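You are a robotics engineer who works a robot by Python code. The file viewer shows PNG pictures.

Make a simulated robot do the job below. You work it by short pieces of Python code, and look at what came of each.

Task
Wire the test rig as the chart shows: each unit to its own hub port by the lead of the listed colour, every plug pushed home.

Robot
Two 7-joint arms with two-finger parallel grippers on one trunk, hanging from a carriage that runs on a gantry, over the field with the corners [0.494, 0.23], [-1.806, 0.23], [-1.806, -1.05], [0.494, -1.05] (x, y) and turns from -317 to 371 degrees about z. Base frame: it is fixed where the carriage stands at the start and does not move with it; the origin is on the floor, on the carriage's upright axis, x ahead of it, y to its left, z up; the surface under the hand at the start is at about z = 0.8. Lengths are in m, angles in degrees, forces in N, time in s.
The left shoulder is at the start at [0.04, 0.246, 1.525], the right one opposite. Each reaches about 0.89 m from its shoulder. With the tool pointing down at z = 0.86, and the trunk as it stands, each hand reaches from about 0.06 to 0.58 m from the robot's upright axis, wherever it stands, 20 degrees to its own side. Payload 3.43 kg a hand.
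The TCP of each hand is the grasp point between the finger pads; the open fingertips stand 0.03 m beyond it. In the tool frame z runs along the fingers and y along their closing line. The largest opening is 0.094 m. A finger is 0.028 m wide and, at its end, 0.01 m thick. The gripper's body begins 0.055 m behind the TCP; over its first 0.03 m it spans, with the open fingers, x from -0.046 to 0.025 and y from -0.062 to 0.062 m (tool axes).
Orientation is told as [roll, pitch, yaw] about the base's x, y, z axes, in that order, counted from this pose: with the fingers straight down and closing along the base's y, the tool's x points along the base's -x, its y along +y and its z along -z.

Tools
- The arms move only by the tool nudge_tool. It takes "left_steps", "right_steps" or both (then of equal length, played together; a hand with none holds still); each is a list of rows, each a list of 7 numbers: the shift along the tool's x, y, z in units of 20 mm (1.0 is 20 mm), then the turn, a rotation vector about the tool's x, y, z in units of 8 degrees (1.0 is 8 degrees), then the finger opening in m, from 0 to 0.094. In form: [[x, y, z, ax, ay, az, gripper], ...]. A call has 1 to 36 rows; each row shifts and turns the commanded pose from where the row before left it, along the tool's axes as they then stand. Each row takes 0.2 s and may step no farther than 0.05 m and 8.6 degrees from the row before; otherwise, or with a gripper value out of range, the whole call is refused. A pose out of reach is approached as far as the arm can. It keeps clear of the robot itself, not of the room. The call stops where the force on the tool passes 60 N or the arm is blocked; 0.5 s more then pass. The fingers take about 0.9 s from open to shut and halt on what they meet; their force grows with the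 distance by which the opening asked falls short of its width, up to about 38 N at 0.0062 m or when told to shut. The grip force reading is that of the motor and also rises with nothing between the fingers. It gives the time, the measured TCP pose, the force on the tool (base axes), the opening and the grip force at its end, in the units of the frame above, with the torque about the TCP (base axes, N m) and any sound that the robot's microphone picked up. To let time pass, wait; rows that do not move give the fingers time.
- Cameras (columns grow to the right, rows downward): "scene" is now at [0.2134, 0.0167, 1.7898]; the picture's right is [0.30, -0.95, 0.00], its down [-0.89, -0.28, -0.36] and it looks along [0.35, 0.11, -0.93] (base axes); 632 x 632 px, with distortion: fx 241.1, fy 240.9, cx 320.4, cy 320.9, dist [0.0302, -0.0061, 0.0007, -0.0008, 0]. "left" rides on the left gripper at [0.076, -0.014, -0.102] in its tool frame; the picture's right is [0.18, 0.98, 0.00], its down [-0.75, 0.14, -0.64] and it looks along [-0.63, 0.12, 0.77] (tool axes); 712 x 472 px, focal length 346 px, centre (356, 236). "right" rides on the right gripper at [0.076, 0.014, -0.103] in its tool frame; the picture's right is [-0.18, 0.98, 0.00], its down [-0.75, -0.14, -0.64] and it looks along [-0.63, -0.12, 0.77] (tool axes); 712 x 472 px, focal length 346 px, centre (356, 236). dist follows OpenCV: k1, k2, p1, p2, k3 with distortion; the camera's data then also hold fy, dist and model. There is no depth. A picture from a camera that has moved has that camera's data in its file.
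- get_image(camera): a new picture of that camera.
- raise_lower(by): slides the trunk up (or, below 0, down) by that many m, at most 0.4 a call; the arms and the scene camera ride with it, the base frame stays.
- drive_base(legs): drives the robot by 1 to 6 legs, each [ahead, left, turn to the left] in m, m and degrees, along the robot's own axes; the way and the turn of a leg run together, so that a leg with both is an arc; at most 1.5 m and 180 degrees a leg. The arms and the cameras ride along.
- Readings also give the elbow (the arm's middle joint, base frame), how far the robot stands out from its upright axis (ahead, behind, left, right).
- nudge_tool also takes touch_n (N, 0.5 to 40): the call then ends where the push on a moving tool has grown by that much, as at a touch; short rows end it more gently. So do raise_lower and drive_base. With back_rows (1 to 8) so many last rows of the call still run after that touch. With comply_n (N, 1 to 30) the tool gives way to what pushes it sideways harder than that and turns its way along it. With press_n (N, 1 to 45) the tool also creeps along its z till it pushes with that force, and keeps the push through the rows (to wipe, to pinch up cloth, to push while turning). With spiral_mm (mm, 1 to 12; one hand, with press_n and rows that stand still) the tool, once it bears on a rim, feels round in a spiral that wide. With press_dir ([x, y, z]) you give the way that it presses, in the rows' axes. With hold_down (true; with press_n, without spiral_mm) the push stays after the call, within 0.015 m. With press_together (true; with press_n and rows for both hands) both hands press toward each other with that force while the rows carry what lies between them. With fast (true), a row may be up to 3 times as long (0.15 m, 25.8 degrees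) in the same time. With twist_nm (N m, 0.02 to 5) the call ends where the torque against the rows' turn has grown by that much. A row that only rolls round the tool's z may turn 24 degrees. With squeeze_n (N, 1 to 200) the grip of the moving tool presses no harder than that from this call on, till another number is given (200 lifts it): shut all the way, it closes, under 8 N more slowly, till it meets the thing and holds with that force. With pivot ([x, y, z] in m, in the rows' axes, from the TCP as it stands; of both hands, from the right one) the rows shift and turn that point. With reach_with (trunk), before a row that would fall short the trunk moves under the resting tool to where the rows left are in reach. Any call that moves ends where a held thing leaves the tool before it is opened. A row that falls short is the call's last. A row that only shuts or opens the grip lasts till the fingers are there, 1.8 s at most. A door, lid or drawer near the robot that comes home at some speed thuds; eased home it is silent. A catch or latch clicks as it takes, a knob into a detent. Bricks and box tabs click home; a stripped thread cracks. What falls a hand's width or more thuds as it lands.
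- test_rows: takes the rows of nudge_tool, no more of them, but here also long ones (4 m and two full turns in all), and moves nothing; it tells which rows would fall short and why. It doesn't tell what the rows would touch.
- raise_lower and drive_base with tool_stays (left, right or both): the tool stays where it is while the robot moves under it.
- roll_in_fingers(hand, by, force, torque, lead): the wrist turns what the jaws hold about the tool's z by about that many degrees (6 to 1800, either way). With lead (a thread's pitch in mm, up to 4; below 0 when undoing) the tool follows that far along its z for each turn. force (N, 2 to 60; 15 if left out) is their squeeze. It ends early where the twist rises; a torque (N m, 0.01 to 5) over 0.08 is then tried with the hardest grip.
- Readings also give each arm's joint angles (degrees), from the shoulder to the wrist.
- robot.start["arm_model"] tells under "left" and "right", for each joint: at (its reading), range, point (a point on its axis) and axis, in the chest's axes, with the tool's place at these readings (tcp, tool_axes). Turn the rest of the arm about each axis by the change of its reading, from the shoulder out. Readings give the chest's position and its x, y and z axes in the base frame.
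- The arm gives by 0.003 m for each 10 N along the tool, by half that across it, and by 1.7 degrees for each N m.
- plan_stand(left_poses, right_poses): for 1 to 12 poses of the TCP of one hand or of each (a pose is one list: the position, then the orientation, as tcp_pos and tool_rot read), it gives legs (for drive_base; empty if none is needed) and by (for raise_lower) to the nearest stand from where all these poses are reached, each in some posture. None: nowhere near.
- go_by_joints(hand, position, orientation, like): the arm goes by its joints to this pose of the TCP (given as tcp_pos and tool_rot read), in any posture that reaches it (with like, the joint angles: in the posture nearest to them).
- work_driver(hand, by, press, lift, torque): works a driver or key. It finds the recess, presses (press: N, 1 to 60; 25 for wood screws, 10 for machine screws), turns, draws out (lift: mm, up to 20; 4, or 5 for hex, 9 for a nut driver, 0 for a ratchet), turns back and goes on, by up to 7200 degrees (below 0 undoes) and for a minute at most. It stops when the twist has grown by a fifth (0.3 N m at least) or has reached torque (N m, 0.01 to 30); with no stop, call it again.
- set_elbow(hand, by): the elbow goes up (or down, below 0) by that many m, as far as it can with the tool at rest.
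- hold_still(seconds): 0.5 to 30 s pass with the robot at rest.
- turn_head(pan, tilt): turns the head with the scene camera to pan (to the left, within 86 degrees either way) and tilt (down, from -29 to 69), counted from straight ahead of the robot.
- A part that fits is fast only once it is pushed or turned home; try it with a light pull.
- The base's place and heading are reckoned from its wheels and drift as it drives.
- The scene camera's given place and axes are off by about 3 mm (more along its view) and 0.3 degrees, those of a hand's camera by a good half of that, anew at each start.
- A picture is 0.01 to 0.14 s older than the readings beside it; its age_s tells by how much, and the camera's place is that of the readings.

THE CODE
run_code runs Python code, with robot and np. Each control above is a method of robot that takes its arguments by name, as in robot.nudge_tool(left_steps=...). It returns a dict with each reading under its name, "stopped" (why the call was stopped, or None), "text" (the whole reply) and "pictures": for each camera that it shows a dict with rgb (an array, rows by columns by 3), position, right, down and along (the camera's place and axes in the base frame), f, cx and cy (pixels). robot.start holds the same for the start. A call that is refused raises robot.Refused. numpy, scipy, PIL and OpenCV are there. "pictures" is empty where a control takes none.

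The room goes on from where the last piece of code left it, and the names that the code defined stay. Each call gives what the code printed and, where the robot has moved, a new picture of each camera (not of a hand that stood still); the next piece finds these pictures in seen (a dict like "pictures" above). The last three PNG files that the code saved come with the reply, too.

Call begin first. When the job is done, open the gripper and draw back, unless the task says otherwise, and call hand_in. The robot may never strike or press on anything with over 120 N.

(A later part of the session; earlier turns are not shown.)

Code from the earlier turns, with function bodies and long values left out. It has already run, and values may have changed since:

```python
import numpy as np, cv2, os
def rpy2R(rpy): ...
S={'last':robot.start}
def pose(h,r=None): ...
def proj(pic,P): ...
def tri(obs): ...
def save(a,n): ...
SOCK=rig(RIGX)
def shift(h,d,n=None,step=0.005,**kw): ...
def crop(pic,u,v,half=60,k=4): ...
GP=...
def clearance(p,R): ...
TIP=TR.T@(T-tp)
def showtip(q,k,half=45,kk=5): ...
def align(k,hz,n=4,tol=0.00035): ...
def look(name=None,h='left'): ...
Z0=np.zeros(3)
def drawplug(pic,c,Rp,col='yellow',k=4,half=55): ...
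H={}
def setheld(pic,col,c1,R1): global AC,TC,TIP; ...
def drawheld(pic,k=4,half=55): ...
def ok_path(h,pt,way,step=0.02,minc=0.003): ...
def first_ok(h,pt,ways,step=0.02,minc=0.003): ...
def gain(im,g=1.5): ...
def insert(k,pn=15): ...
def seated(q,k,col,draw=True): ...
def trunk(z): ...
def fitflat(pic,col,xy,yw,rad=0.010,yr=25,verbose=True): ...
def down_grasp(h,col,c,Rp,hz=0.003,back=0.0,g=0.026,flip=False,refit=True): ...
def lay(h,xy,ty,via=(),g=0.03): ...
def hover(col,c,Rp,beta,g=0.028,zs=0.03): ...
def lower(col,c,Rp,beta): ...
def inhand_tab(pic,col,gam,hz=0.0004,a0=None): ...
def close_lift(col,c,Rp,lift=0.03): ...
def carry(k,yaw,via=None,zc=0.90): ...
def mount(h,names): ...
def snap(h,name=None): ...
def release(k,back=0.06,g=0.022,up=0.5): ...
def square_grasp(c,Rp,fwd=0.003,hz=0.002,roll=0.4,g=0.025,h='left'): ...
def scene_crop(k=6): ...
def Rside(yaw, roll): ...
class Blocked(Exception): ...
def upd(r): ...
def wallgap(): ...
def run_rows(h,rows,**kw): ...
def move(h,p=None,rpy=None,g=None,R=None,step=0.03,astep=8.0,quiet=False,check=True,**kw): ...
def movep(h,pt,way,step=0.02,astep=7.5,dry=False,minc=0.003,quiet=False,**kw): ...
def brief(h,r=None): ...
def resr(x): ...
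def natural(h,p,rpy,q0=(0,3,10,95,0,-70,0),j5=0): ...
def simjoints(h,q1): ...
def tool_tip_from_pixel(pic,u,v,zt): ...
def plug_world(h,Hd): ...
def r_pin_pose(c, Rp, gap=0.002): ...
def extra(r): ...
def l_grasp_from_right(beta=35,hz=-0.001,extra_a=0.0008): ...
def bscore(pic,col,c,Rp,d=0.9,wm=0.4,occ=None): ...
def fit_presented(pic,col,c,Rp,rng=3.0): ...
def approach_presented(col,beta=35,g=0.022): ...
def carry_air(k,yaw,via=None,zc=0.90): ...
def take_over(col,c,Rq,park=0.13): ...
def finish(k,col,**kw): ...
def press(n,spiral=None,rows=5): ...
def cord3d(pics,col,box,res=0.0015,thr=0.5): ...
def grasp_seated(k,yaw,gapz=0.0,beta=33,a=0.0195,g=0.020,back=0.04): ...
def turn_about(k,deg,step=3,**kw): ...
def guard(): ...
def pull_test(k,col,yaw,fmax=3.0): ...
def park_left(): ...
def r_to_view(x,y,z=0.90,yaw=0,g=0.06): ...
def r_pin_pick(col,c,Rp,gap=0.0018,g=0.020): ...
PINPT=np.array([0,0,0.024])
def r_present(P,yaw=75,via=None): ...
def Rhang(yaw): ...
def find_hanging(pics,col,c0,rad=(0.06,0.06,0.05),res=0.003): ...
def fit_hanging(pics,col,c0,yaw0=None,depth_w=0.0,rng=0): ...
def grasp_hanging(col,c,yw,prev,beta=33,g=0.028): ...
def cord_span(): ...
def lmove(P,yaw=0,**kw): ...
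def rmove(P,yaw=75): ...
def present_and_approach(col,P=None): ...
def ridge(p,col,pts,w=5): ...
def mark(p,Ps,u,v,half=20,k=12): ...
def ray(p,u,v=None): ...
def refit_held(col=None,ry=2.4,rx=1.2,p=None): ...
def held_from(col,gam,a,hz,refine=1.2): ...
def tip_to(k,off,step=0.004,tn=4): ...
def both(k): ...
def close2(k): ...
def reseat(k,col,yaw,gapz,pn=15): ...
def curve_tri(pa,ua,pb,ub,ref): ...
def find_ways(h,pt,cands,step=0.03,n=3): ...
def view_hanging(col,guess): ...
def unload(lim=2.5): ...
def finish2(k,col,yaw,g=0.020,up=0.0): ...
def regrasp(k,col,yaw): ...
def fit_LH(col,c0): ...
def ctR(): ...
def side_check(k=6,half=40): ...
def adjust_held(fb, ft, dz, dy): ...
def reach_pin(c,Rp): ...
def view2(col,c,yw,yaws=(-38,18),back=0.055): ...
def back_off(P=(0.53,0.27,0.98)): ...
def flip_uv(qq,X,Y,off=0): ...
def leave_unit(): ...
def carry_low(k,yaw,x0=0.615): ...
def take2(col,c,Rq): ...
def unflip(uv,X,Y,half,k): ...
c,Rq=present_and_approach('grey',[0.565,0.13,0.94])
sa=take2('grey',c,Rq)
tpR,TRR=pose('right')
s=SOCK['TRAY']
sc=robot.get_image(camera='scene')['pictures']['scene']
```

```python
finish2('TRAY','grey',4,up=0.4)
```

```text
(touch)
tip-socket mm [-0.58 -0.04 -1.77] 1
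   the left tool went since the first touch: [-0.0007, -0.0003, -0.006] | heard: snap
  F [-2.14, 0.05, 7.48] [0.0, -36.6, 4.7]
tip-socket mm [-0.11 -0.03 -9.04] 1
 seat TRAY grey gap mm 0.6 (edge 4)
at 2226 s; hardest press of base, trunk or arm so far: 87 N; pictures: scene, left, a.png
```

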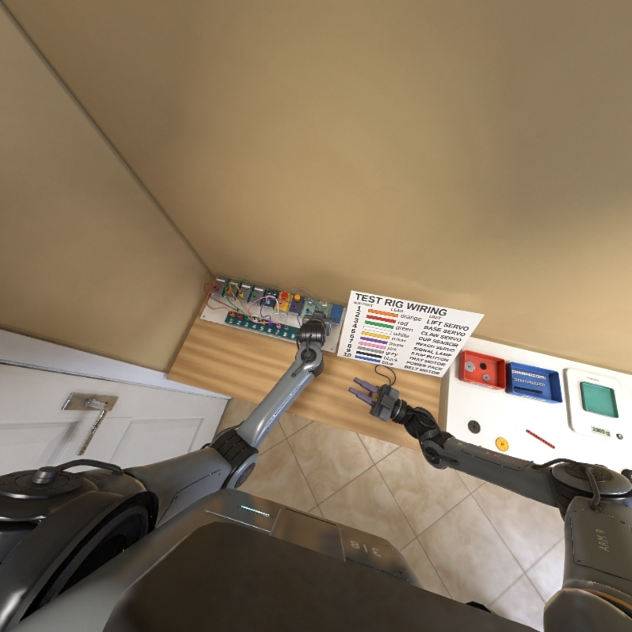

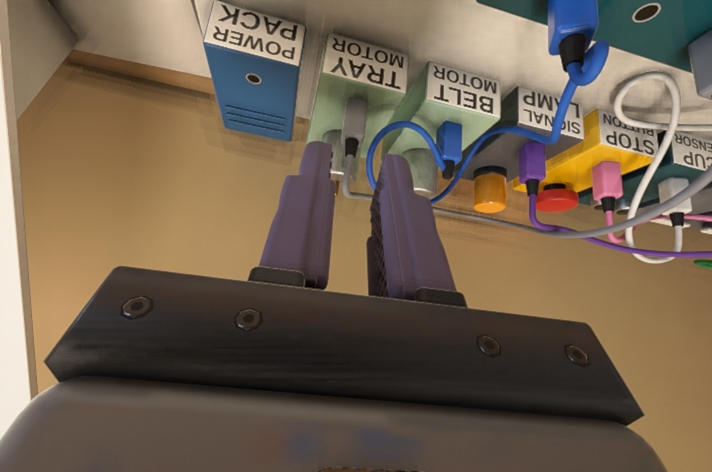

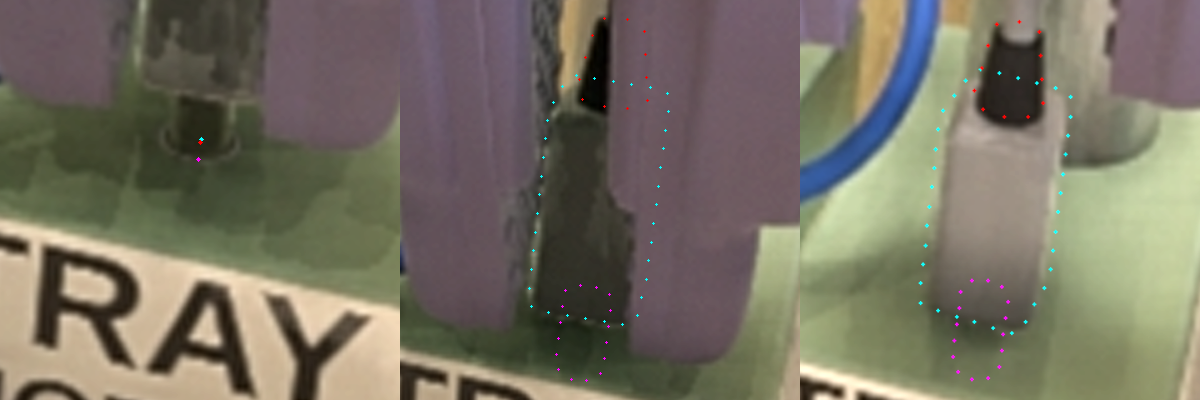

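```python
print([(np.round(np.array(q_)*1000).tolist(),r_) for q_,r_ in GP])
leave_unit()
s=SOCK['POWER']
for gm in(33,45):
  for yw in(0,-15,-25,-35,-45):
    RI=rpy2R([0,-gm,yw]);P=s+[0,0,-0.0095]-RI@np.array([0.0079,0,0.0492]);print(gm,yw,'chart %.3f'%clearance(P,RI)['chart'],ok_path('left',TIP,[(np.array([0.70,0.12,0.95]),RI),(s+[0,0,0.03],RI),(s+[0,0,-0.01],RI)],0.03,-1)[1][:60])
park_left()
p=r_to_view(0.48,-0.16,0.90,g=0.07);c,Rp=fitflat(p,'black',(0.505,-0.175),180,rad=0.015);print(reach_pin(c,Rp))
save(gain(np.hstack([crop(p,356,170,100,3),cv2.resize(drawplug(p,c,Rp,'black',3,50),(600,600))]),1.3),'a.png')
```

```text
[([80.0, 0.0, -110.0], 0.028), ([0.0, 0.0, -190.0], 0.05), ([-46.0, 0.0, -57.0], 0.003), ([-46.0, 0.0, -92.0], 0.003), ([-30.0, -62.0, -52.0], 0.003), ([-30.0, -62.0, -100.0], 0.003), ([-30.0, 62.0, -52.0], 0.003), ([-30.0, 62.0, -100.0], 0.003), ([26.0, -62.0, -52.0], 0.003), ([26.0, -62.0, -100.0], 0.003), ([26.0, 62.0, -52.0], 0.003), ([26.0, 62.0, -100.0], 0.003)]
[([0.685, 0.105, 0.955], [0.0, -36.0, 5.0]), ([0.6, 0.33, 0.99], [0.0, -35.0, 0.0])]
L [0.6009, 0.3304, 0.9911] [-0.1, -35.0, 0.0] F [0.0, 0.7, -0.6] gap 0.0197 J [-16, -10, 25, 116, -30, -63, 3] wall 0.26
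33 0 chart -0.011 every row is in reach
33 -15 chart 0.001 every row is in reach
33 -25 chart 0.008 every row is in reach
33 -35 chart 0.014 every row is in reach
33 -45 chart 0.019 every row is in reach
45 0 chart 0.002 every row is in reach
45 -15 chart 0.013 every row is in reach
45 -25 chart 0.019 every row is in reach
45 -35 chart 0.024 every row is in reach
45 -45 chart 0.026 every row is in reach
  path 0 ok
L [0.5308, 0.4108, 0.9921] [-0.1, -35.0, 0.0] F [-0.7, -0.5, -0.3] gap 0.0197 J [-18, -6, 45, 117, -62, -55, 23] wall 0.15
  path 0 ok
R [0.4783, -0.1622, 0.8998] [0.1, 0.2, -0.1] F [-0.3, -0.1, -0.5] gap 0.0702 J [54, 38, -104, 105, -60, -36, 150] wall 0.15
  black flat at [ 0.501  -0.1819] yaw 174.5 score 0.88
(True, 'every row is in reach')
at 2245 s; hardest press of base, trunk or arm so far: 87 N; pictures: scene, right, left, a.png
```

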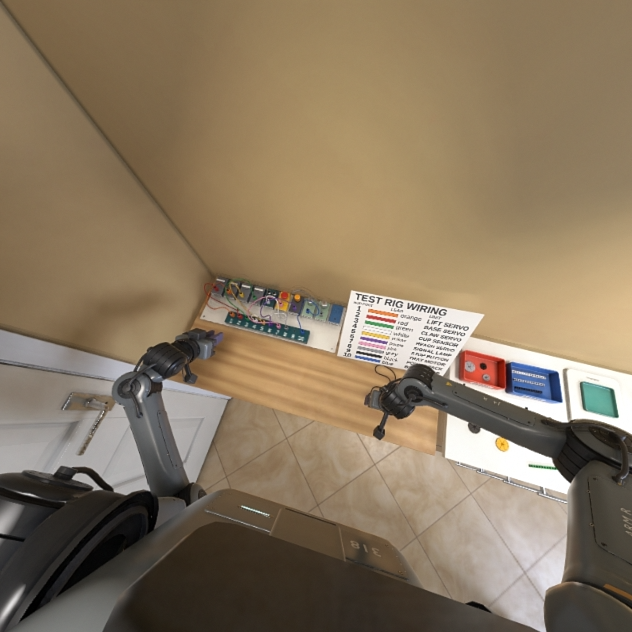

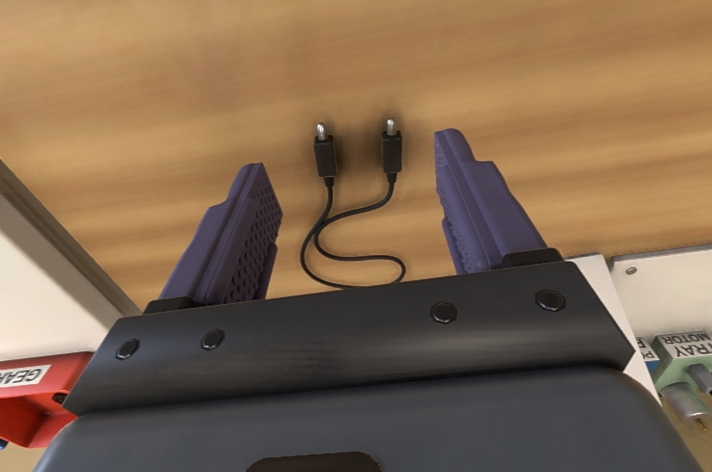

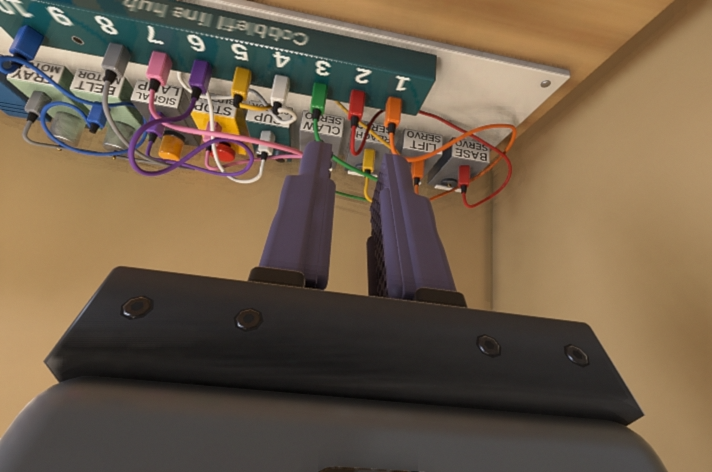

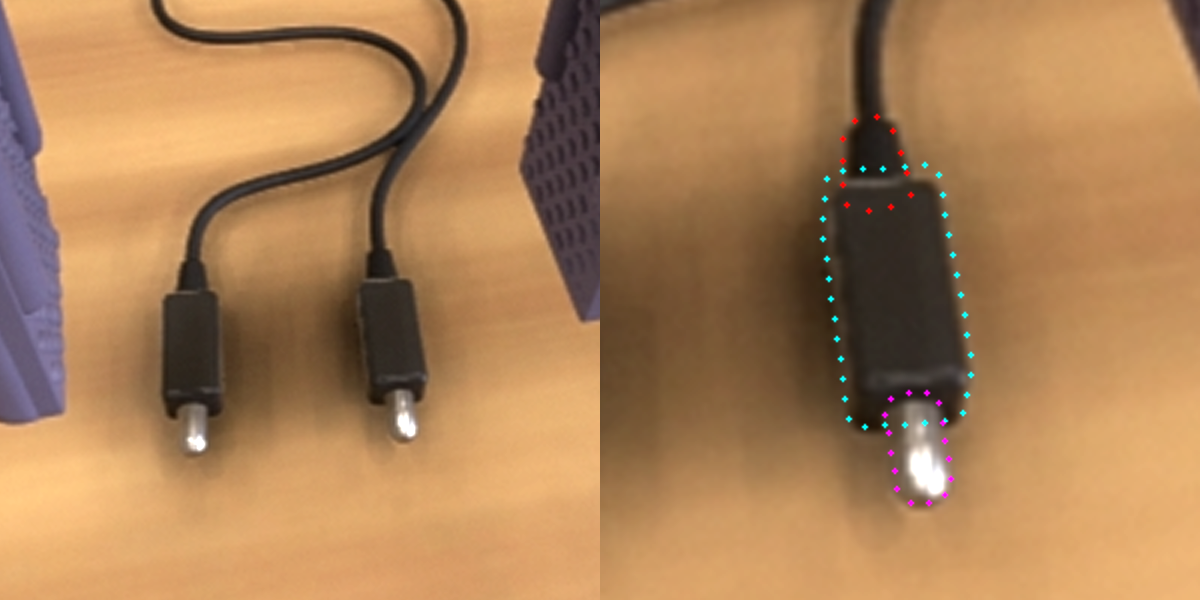

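```python
r_pin_pick('black',c,Rp,gap=0.0017);shift('right',[0,0.0,0.05],step=0.01);save(gain(H['im'],1.4),'b.png')
W=find_ways('right',PINPT,[[([x,-0.15,1.0],rpy2R([0,pt1,yw1])),([x+0.01,-0.12,1.14],rpy2R([0,-60,60])),([0.535,-0.05,1.18],Rside(75,0)),([0.545,0.17,1.18],Rside(75,0))] for x in(0.52,0.54) for pt1,yw1 in((-30,40),(-20,20),(0,30))],n=1)
r=movep('right',PINPT,W[0],step=0.012,astep=6,touch_n=4);print(r['stopped'])
rmove([0.545,0.17,1.16]);upd(robot.hold_still(seconds=4))
c,yw,pp=view_hanging('black',[0.567,0.20,0.885])
```

```text
black flat at [ 0.501  -0.1811] yaw 174.7 score 0.68
  black flat at [ 0.4996 -0.1822] yaw 173.7 score 0.69
  (touch)
  touch z 0.8308
  black flat at [ 0.5006 -0.1802] yaw 174.8 score 0.61
  in right tool [-27.3   0.   23.2]
R [0.4729, -0.1801, 0.8312] [0.2, 0.0, -5.0] F [-0.3, 0.6, -0.3] gap 0.0041 J [48, 37, -107, 94, -47, -35, 143] wall 0.15
[([0.52, -0.15, 1.0], [0.0, -30.0, 40.0]), ([0.53, -0.12, 1.14], [0.0, -60.0, 60.0]), ([0.535, -0.05, 1.18], [75.0, -90.0, 0.0]), ([0.545, 0.17, 1.18], [75.0, -90.0, 0.0])]
R [0.542, 0.1472, 1.1824] [89.2, -89.7, -14.6] F [0.3, -0.3, -0.2] gap 0.0041 J [53, 30, -104, 113, 22, -4, 48] wall 0.15
None
  coarse [0.57  0.2   0.898] 0.72
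  hanging [0.5678 0.1989 0.898 ] yaw 27 tilt [-0.3  0.6] score 0.68
at 2302 s; hardest press of base, trunk or arm so far: 87 N; pictures: scene, right, left, b.png, a.png
```

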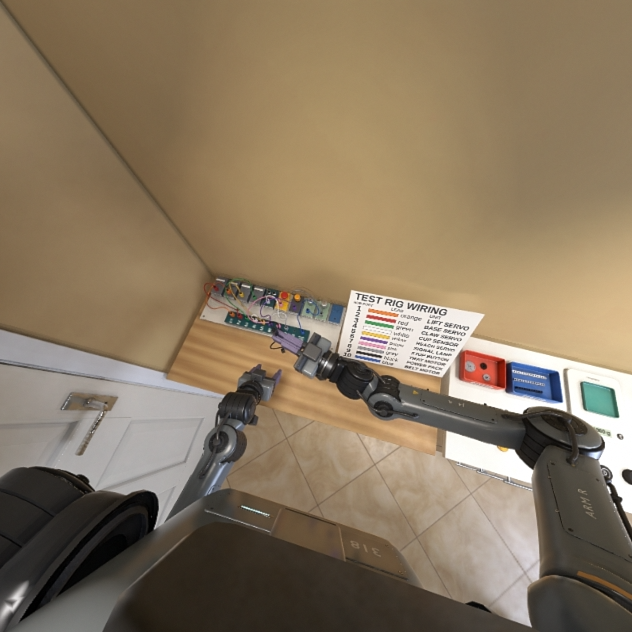

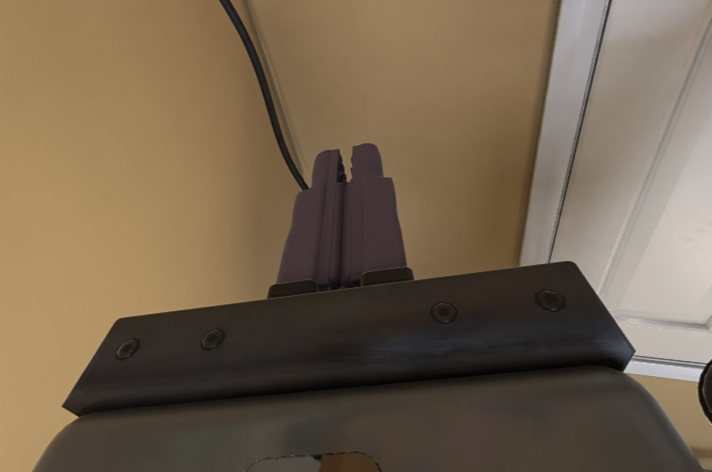

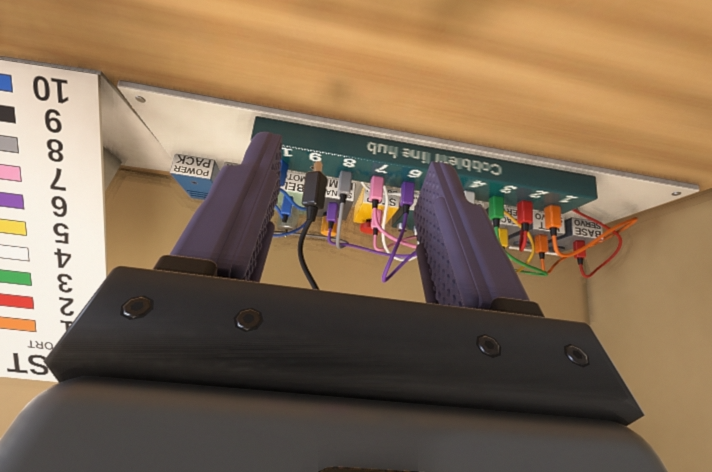

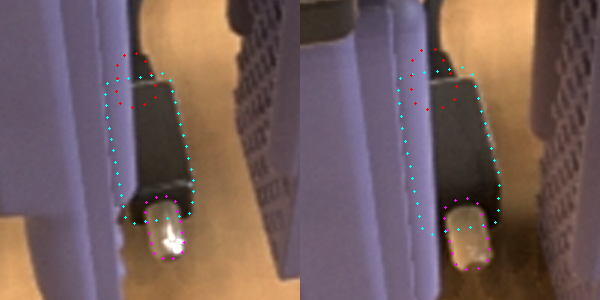

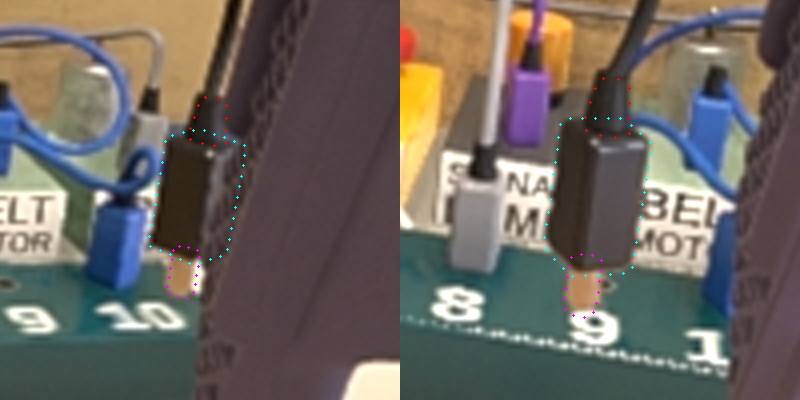

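```python
c,yw,pp=view2('black',c,25,yaws=(-30,22))
```

```text
coarse [0.572 0.203 0.898] 0.74
  hanging [0.5723 0.2021 0.8992] yaw 30 tilt [-0.4  0.2] score 0.37
at 2311 s; hardest press of base, trunk or arm so far: 87 N; pictures: scene, left, a.png
```

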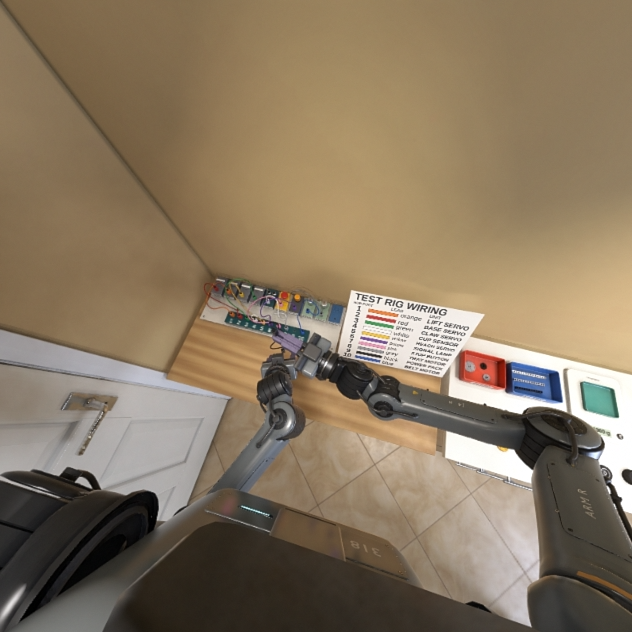

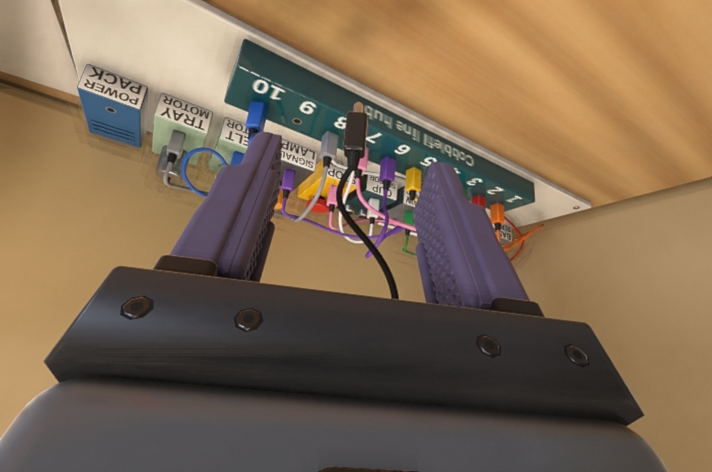

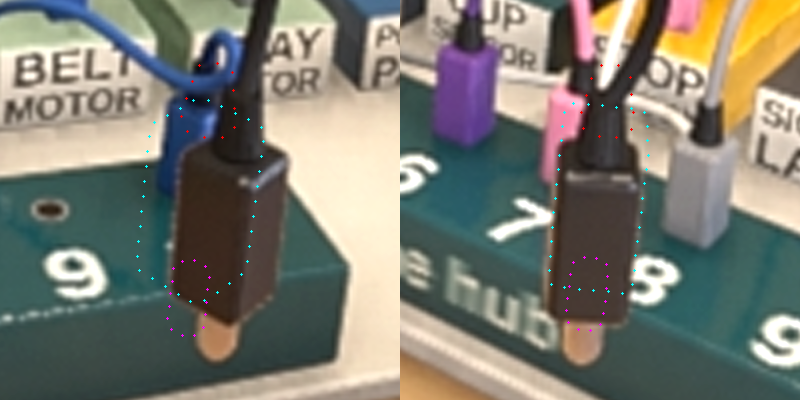

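```python
UV=[np.array(proj(p,c)[0]).astype(int) for p in pp]
Tt,e1=tri([(pp[0],*unflip(UV[0],217,358,50,4)),(pp[1],*unflip(UV[1],183,360,50,4))]);Bt,e2=tri([(pp[0],*unflip(UV[0],241,94,50,4)),(pp[1],*unflip(UV[1],207,98,50,4))])
print(Tt,e1,Bt,e2,np.linalg.norm(Bt-Tt),np.degrees((Tt-Bt)[:2]/0.04))
c1=Tt+(Bt-Tt)*(21.5/41.5);print(c1)
c2,yw=fit_hanging(pp,'black',c1,25)
save(gain(np.hstack([drawplug(p,cc,Rhang(25),'black',3,50) for cc in(c1,c2) for p in pp]),1.3),'a.png')
```

```text
[0.56718783 0.19851845 0.87545048] [array([0. , 0.2]), array([ 0.1, -0.2])] [0.56751241 0.19954149 0.91782328] [array([0., 0.]), array([ 0., -0.])] 0.04238639138431153 [-0.46493096 -1.46538831]
[0.56735598 0.19904846 0.89740266]
  hanging [0.5673 0.1996 0.8972] yaw 30 tilt [-1.2 -0.1] score 0.52
at 2311 s; hardest press of base, trunk or arm so far: 87 N; pictures: a.png
```

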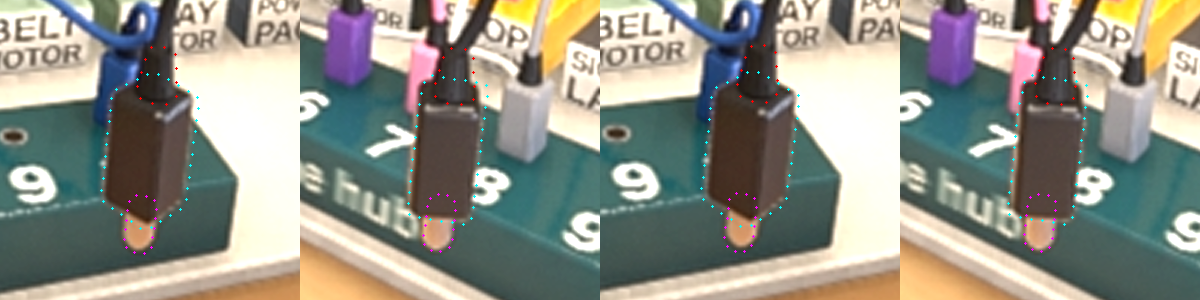

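```python
grasp_hanging('black',c2,24,pp);im=H['im']
lmove([0.585,0.21,0.895],10);rmove([0.545,0.12,1.13]);lmove([0.595,0.215,0.935],0);print(cord_span())
rmove([0.555,0.075,1.04]);rmove([0.565,0.075,0.97]);a=side_check();q=look()
save(gain(np.hstack([a,cv2.resize(drawheld(q,4,55),(480,480))]),1.4),'a.png');save(gain(im,1.4),'b.png')
```

```text
hanging [0.5674 0.1995 0.8973] yaw 30 tilt [-0.8  0.4] score 0.58
  hanging [0.5682 0.201  0.8995] yaw 27 tilt [-0.6 -0.2] score 0.73
  hanging [0.5675 0.2007 0.8973] yaw 32 tilt [-1.2  0.6] score 0.96
  hanging [0.5693 0.2004 0.8993] yaw 26 tilt [-0.2 -0.6] score 0.86
  in tool: centre [-6.6 -1.2 30.1] gamma 33.0 side -0.1 corner A: a=16.1 hz=-0.1
L [0.5489, 0.1926, 0.9231] [0.1, -33.0, 23.7] F [-0.1, 0.4, 0.1] gap 0.011 J [-21, -4, -23, 106, 53, -47, -10] wall 0.32
  refine [ 1.6 -0.4] score 0.83
  held black tip [ 6.   0.3 49.5] gamma 33.0
0.22615091801356946
  mm/px 0.13
at 2338 s; hardest press of base, trunk or arm so far: 87 N; pictures: scene, right, left, a.png, b.png
```

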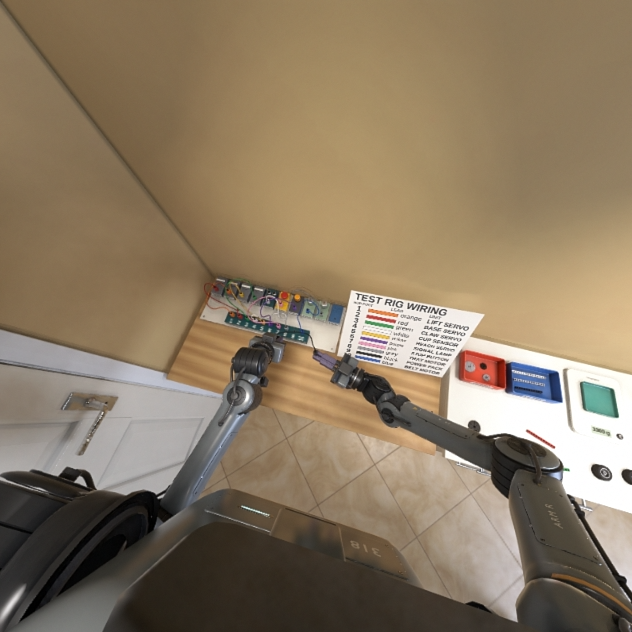

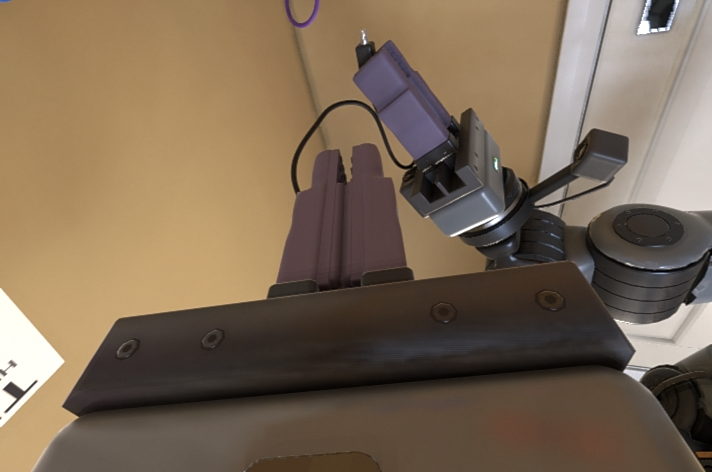

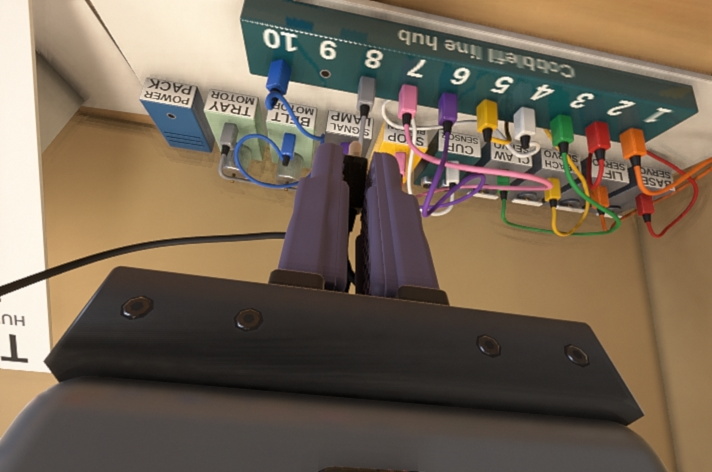

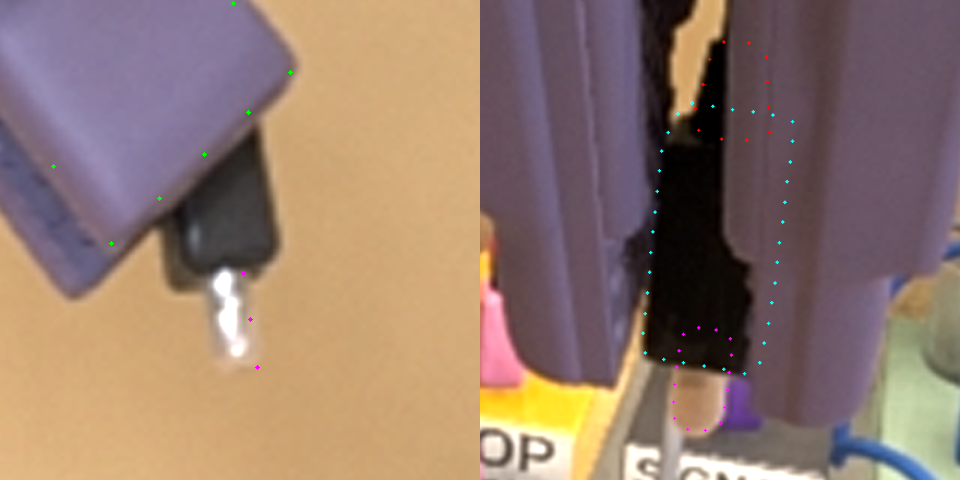

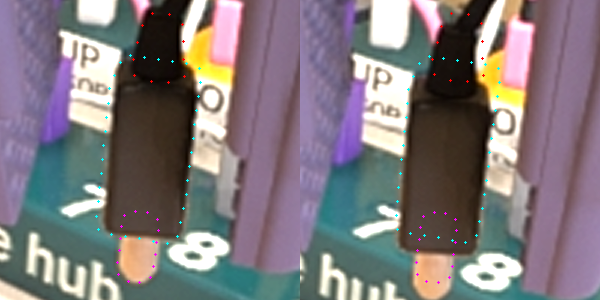

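```python
adjust_held(-2.1,-2.2,0.3,-0.1)
rmove([0.565,0.055,0.98]);q=carry_low('h9',0);print(cord_span());save(gain(H['im4'],1.4),'a.png')
```

```text
held black tip [ 7.7  0.2 48.1] gamma 33.6
L [0.6472, 0.1917, 0.8886] [0.0, -33.3, 0.1] F [-0.6, -0.8, 0.3] gap 0.011 J [-10, -1, -10, 93, 12, -50, -3] wall 0.33
  align h9 err [-0.18  1.22 -1.31] tilt [-0.3  0. ] 2
  align h9 err [ 0.42  0.29 -0.42] tilt [-0.4  0.1] 2
0.22153434797254423
at 2349 s; hardest press of base, trunk or arm so far: 87 N; pictures: scene, right, left, a.png
```

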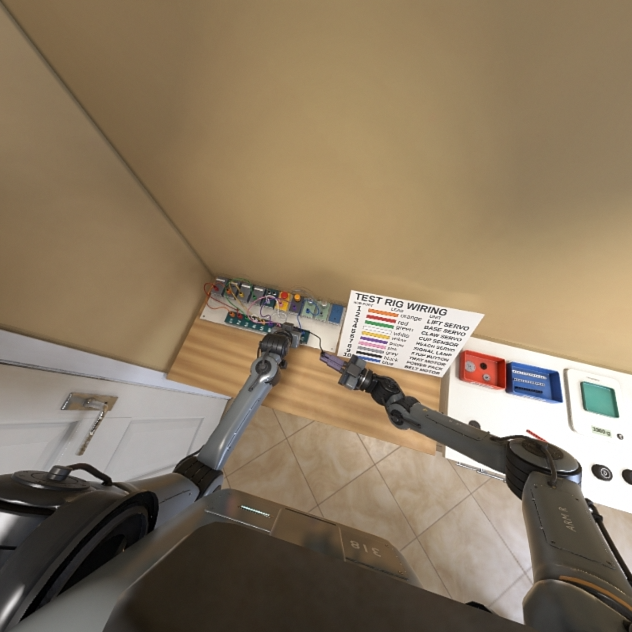

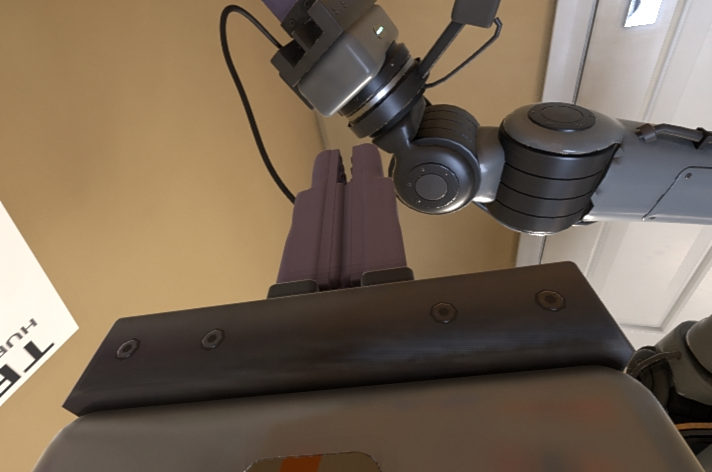

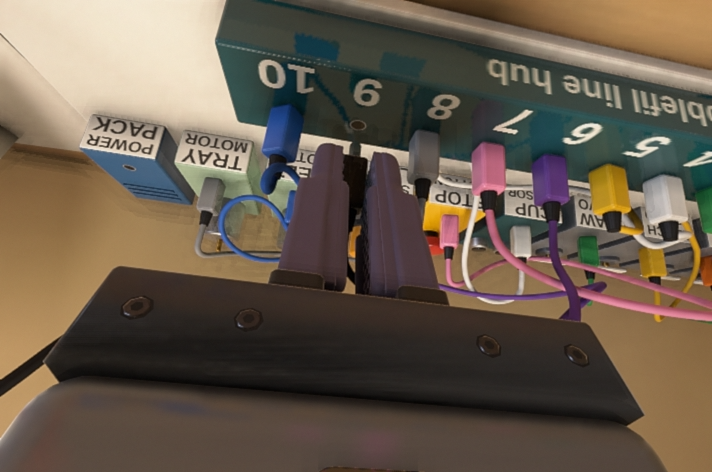

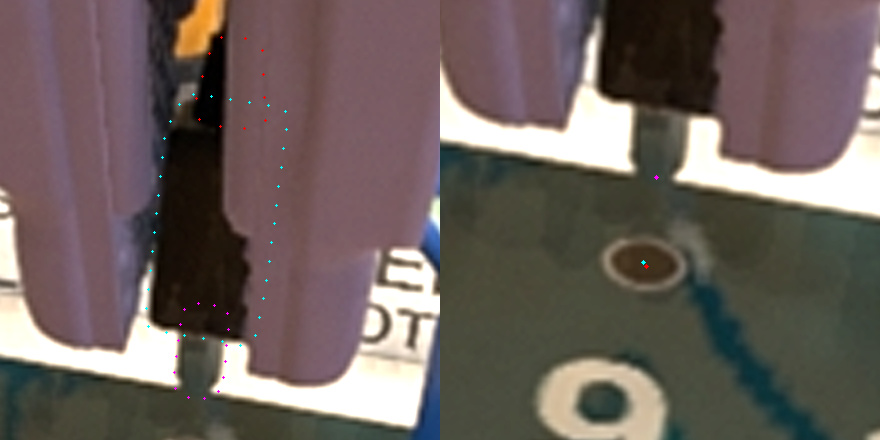

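```python
finish2('h9','black',0,g=0.019)
```

```text
tip-socket mm [ 0.71 -0.31 -1.86] 1
   the left tool went since the first touch: [-0.0007, 0.0, -0.0066] | heard: snap
  F [-1.71, -0.35, 7.53] [-0.1, -34.3, 0.1]
tip-socket mm [ -0.03   0.02 -10.33] 0
 seat h9 black gap mm -0.2 (edge 10)
at 2368 s; hardest press of base, trunk or arm so far: 87 N; pictures: scene, left, a.png
```

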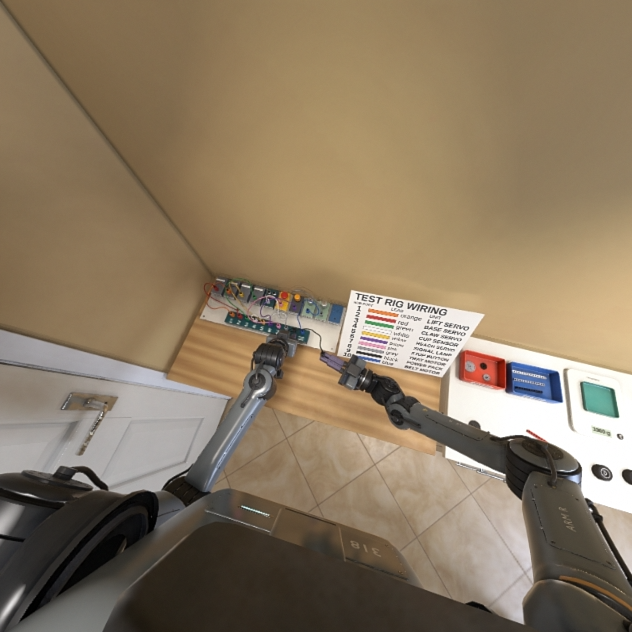

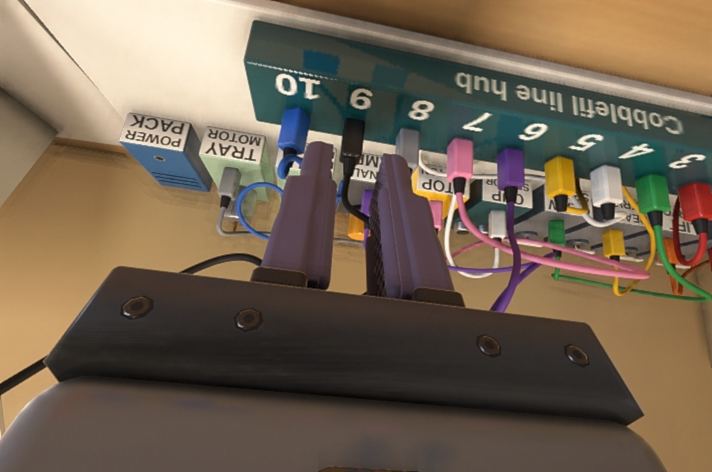

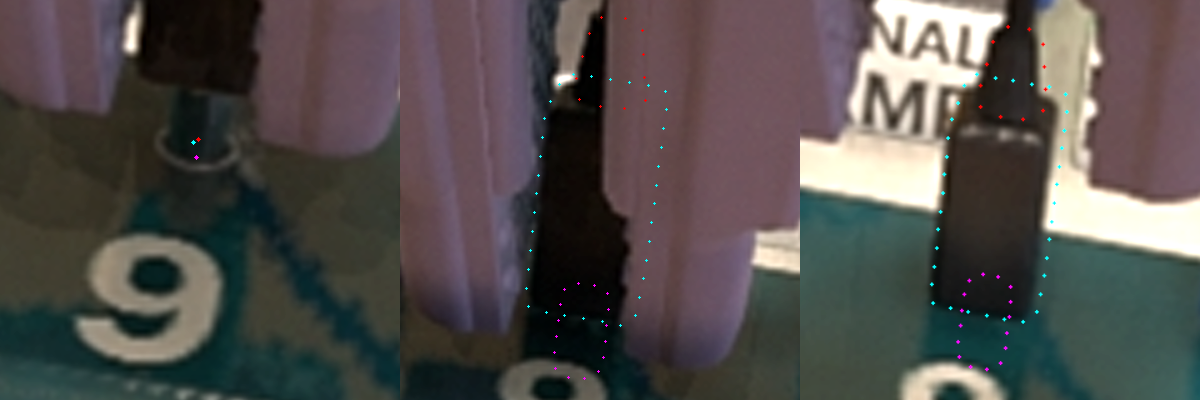

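```python
back_off((0.53,0.24,0.98))
c,Rq=present_and_approach('black',[0.565,0.11,0.94]);save(gain(H['im'],1.5),'a.png')
```

```text
[([0.575, 0.194, 0.936], [-0.0, -34.0, -0.0]), ([0.53, 0.24, 0.98], [0.0, -35.0, -10.0])]
L [0.5294, 0.2382, 0.9793] [-0.1, -34.8, -10.1] F [-0.4, 0.1, -0.2] gap 0.0189 J [-33, 3, 4, 124, -18, -55, 8] wall 0.31
  path 0 ok
L [0.5288, 0.1224, 1.0171] [0.6, -35.2, -15.1] F [-0.4, 0.4, -1.2] gap 0.0216 J [-27, 7, -28, 127, 30, -62, -20] wall 0.28
  presented fit [ 0.4 -0.5  0.3 -1.9  0.6] score 0.81
  in tool: centre [-2.8 -2.9 62.2] gamma 35.2 side -1.0 corner A: a=44.8 hz=15.3
  presented fit [-2.  -1.1  0.2 -1.4  0.1] score 0.88
  in tool: centre [-4.2  0.8 47.3] gamma 35.2 side -1.1 corner A: a=31.7 hz=8.0
  presented fit [ 1.4  1.2  0.3  0.4 -0. ] score 0.86
  in tool: centre [-3.9 -0.6 31.7] gamma 35.1 side -1.0 corner A: a=19.2 hz=-1.3
  residual mm [ 0.3 -0.3 -0.1]
at 2393 s; hardest press of base, trunk or arm so far: 87 N; pictures: scene, right, left, a.png
```

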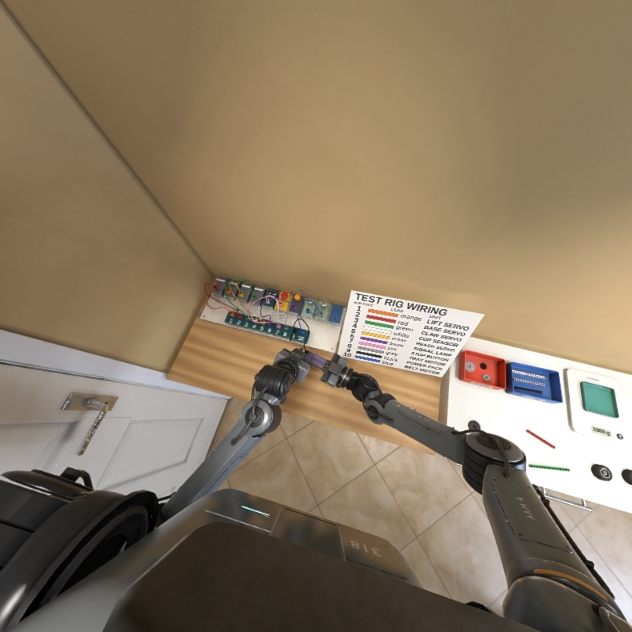

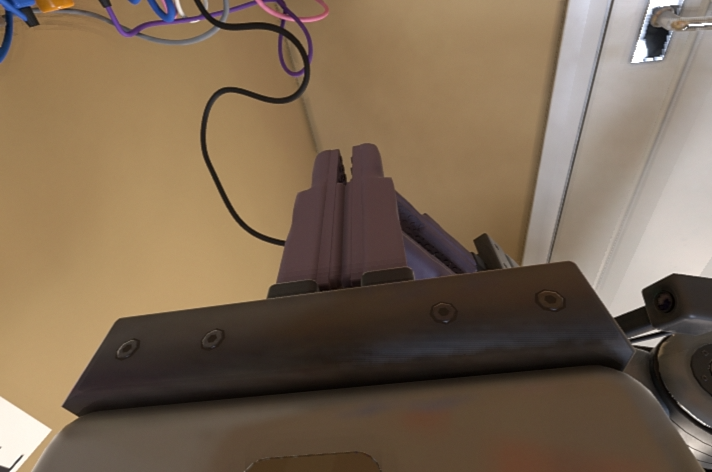

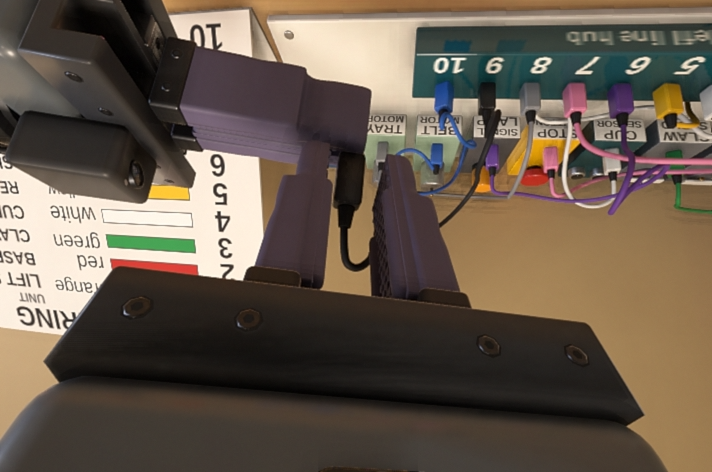

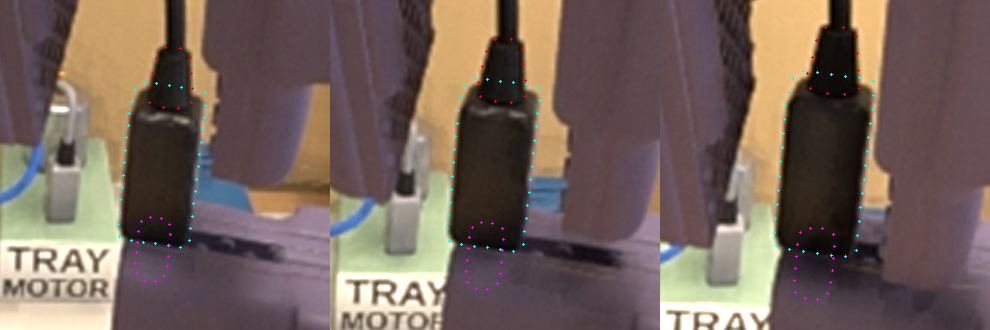

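```python
sa=take2('black',c,Rq);save(gain(np.hstack([sa,H['im3']]),1.4),'a.png')
tpR,TRR=pose('right');movep('right',Z0,[(np.array([0.50,-0.09,0.97]),TRR)],touch_n=4,quiet=True)
lmove([0.64,0.12,0.95],-30);lmove([0.73,0.085,0.915],-40);print(clearance(*pose('left')),S['last']['left_elbow'])
s=SOCK['POWER'];RI=rpy2R([0,-H['gam'],-40]);movep('left',TIP,[(s+[0,0,0.05],RI),(s+[0,0,-0.0095],RI)],dry=True)
sc=robot.get_image(camera='scene')['pictures']['scene'];save(cv2.resize(sc['rgb'][275:365,275:375],None,fx=8,fy=8,interpolation=cv2.INTER_CUBIC),'b.png')
```

```text
0.0119
L [0.545, 0.1155, 0.9907] [0.4, -35.2, -15.1] F [-0.6, -0.1, -0.1] gap 0.0109 J [-26, 5, -26, 121, 23, -59, -16] wall 0.30
  refine [-0.   0.4] score 1.26
  held black tip [ 8.4 -0.5 49.3] gamma 35.1
  mm/px 0.15
{'left': np.float64(0.4180337690221609), 'rear': np.float64(0.08111290377976987), 'table': np.float64(0.17794503647047358), 'rig': np.float64(0.14294503647047366), 'chart': np.float64(0.06849869595769026)} [0.2809, 0.1936, 1.129]
clear {'left': 0.428, 'rear': 0.053, 'table': 0.086, 'rig': 0.051, 'chart': 0.018}
6 every row is in reach
at 2413 s; hardest press of base, trunk or arm so far: 87 N; pictures: scene, right, left, a.png, b.png
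```

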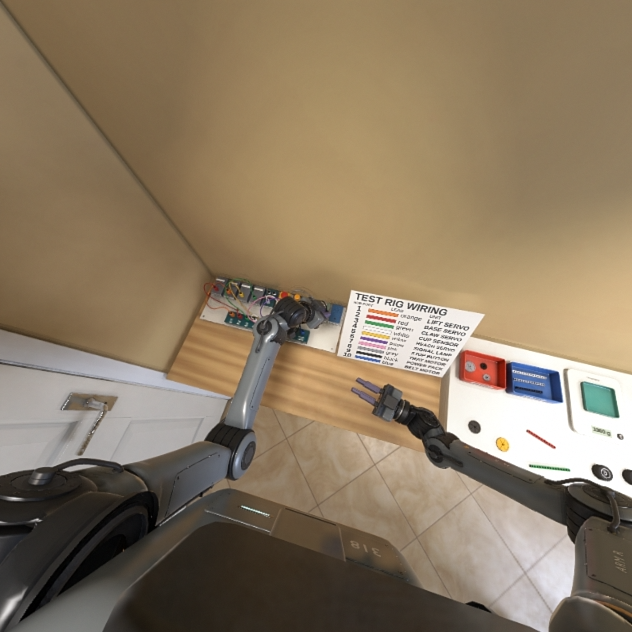

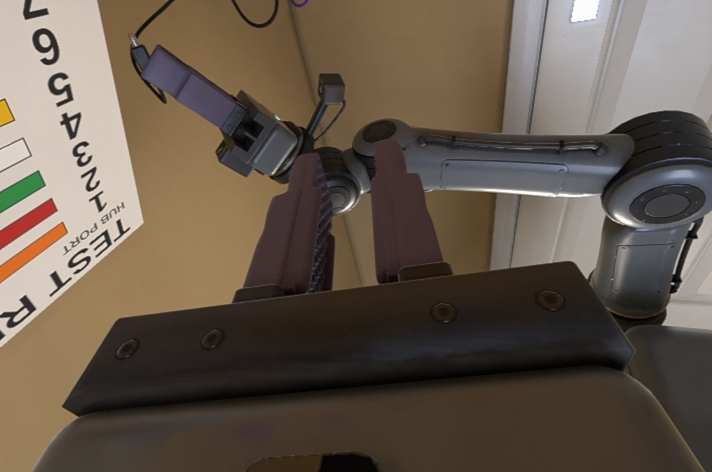

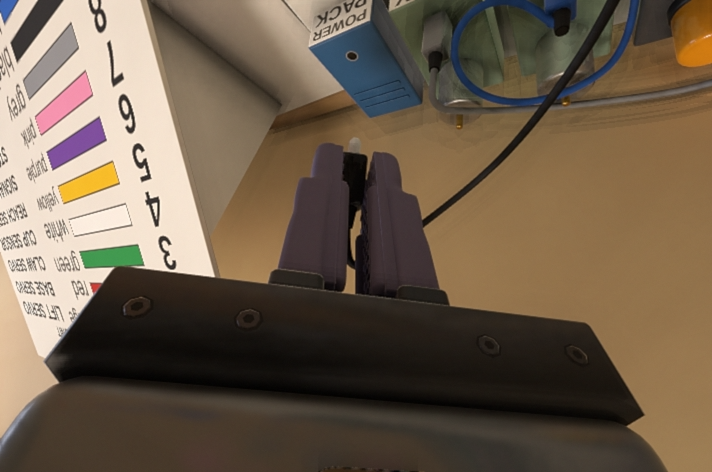

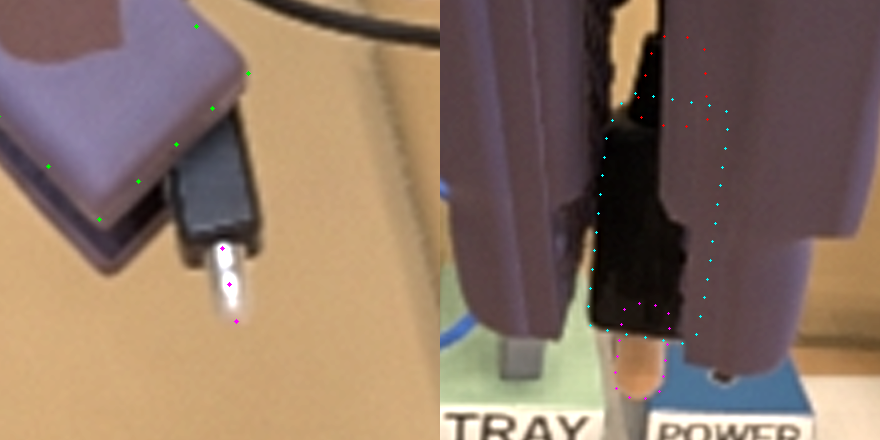

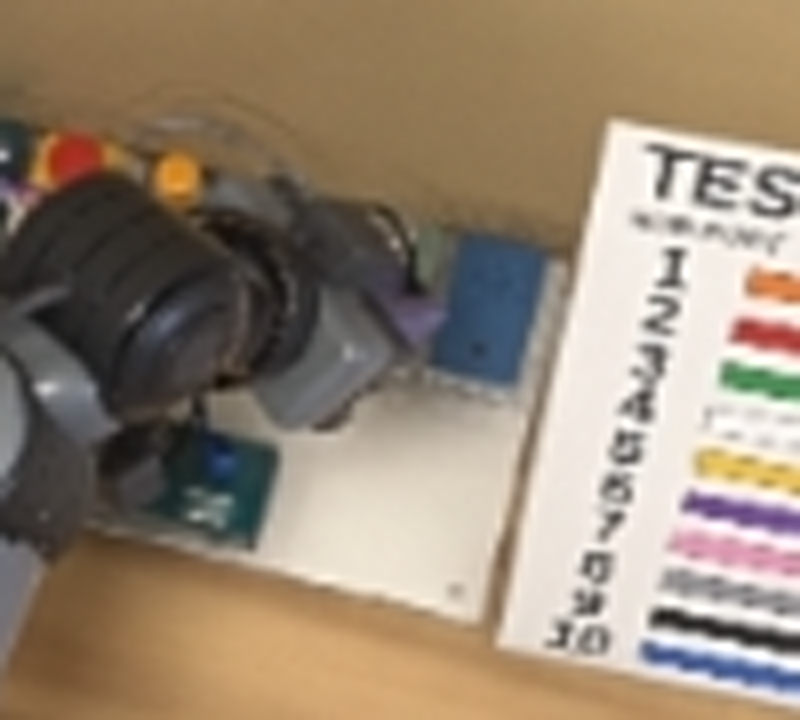

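```python
adjust_held(0.5,0.5,0,0.1)
RI=rpy2R([0,-H['gam'],-40]);r=movep('left',TIP,[(s+[0,0,0.05],RI),(s+[0,0,0.014],RI)],step=0.006,touch_n=3);print(r['stopped'])
q=align('POWER',0.008,n=3,tol=0.0006);H['im4']=np.hstack([drawheld(q,4,55),showtip(q,'POWER',44,5)]);save(gain(H['im4'],1.4),'a.png')
sc=robot.get_image(camera='scene')['pictures']['scene'];save(cv2.resize(sc['rgb'][275:365,275:375],None,fx=8,fy=8,interpolation=cv2.INTER_CUBIC),'b.png')
```

```text
held black tip [ 8.  -0.4 49.6] gamma 35.1
L [0.7425, 0.0676, 0.8915] [-0.4, -35.3, -40.0] F [-0.2, -0.2, -0.1] gap 0.0108 J [11, -8, -2, 68, -22, -49, -18] wall 0.32
None
  align POWER err [-1.33 -0.37 -4.73] tilt [ 0.  -0.4] 1
  align POWER err [ 0.58 -0.65 -0.85] tilt [ 0.1 -0.4] 1
  align POWER err [0.02 0.51 1.31] tilt [ 0.1 -0.5] 1
 loc POWER:0.0 d [ 0.4  0.7 -0.1] [ 0.02 -0.01  0.01]
  align POWER err [ 0.3  -0.6  -0.19] tilt [-0.  -0.4] 1
at 2422 s; hardest press of base, trunk or arm so far: 87 N; pictures: scene, right, left, a.png, b.png
```

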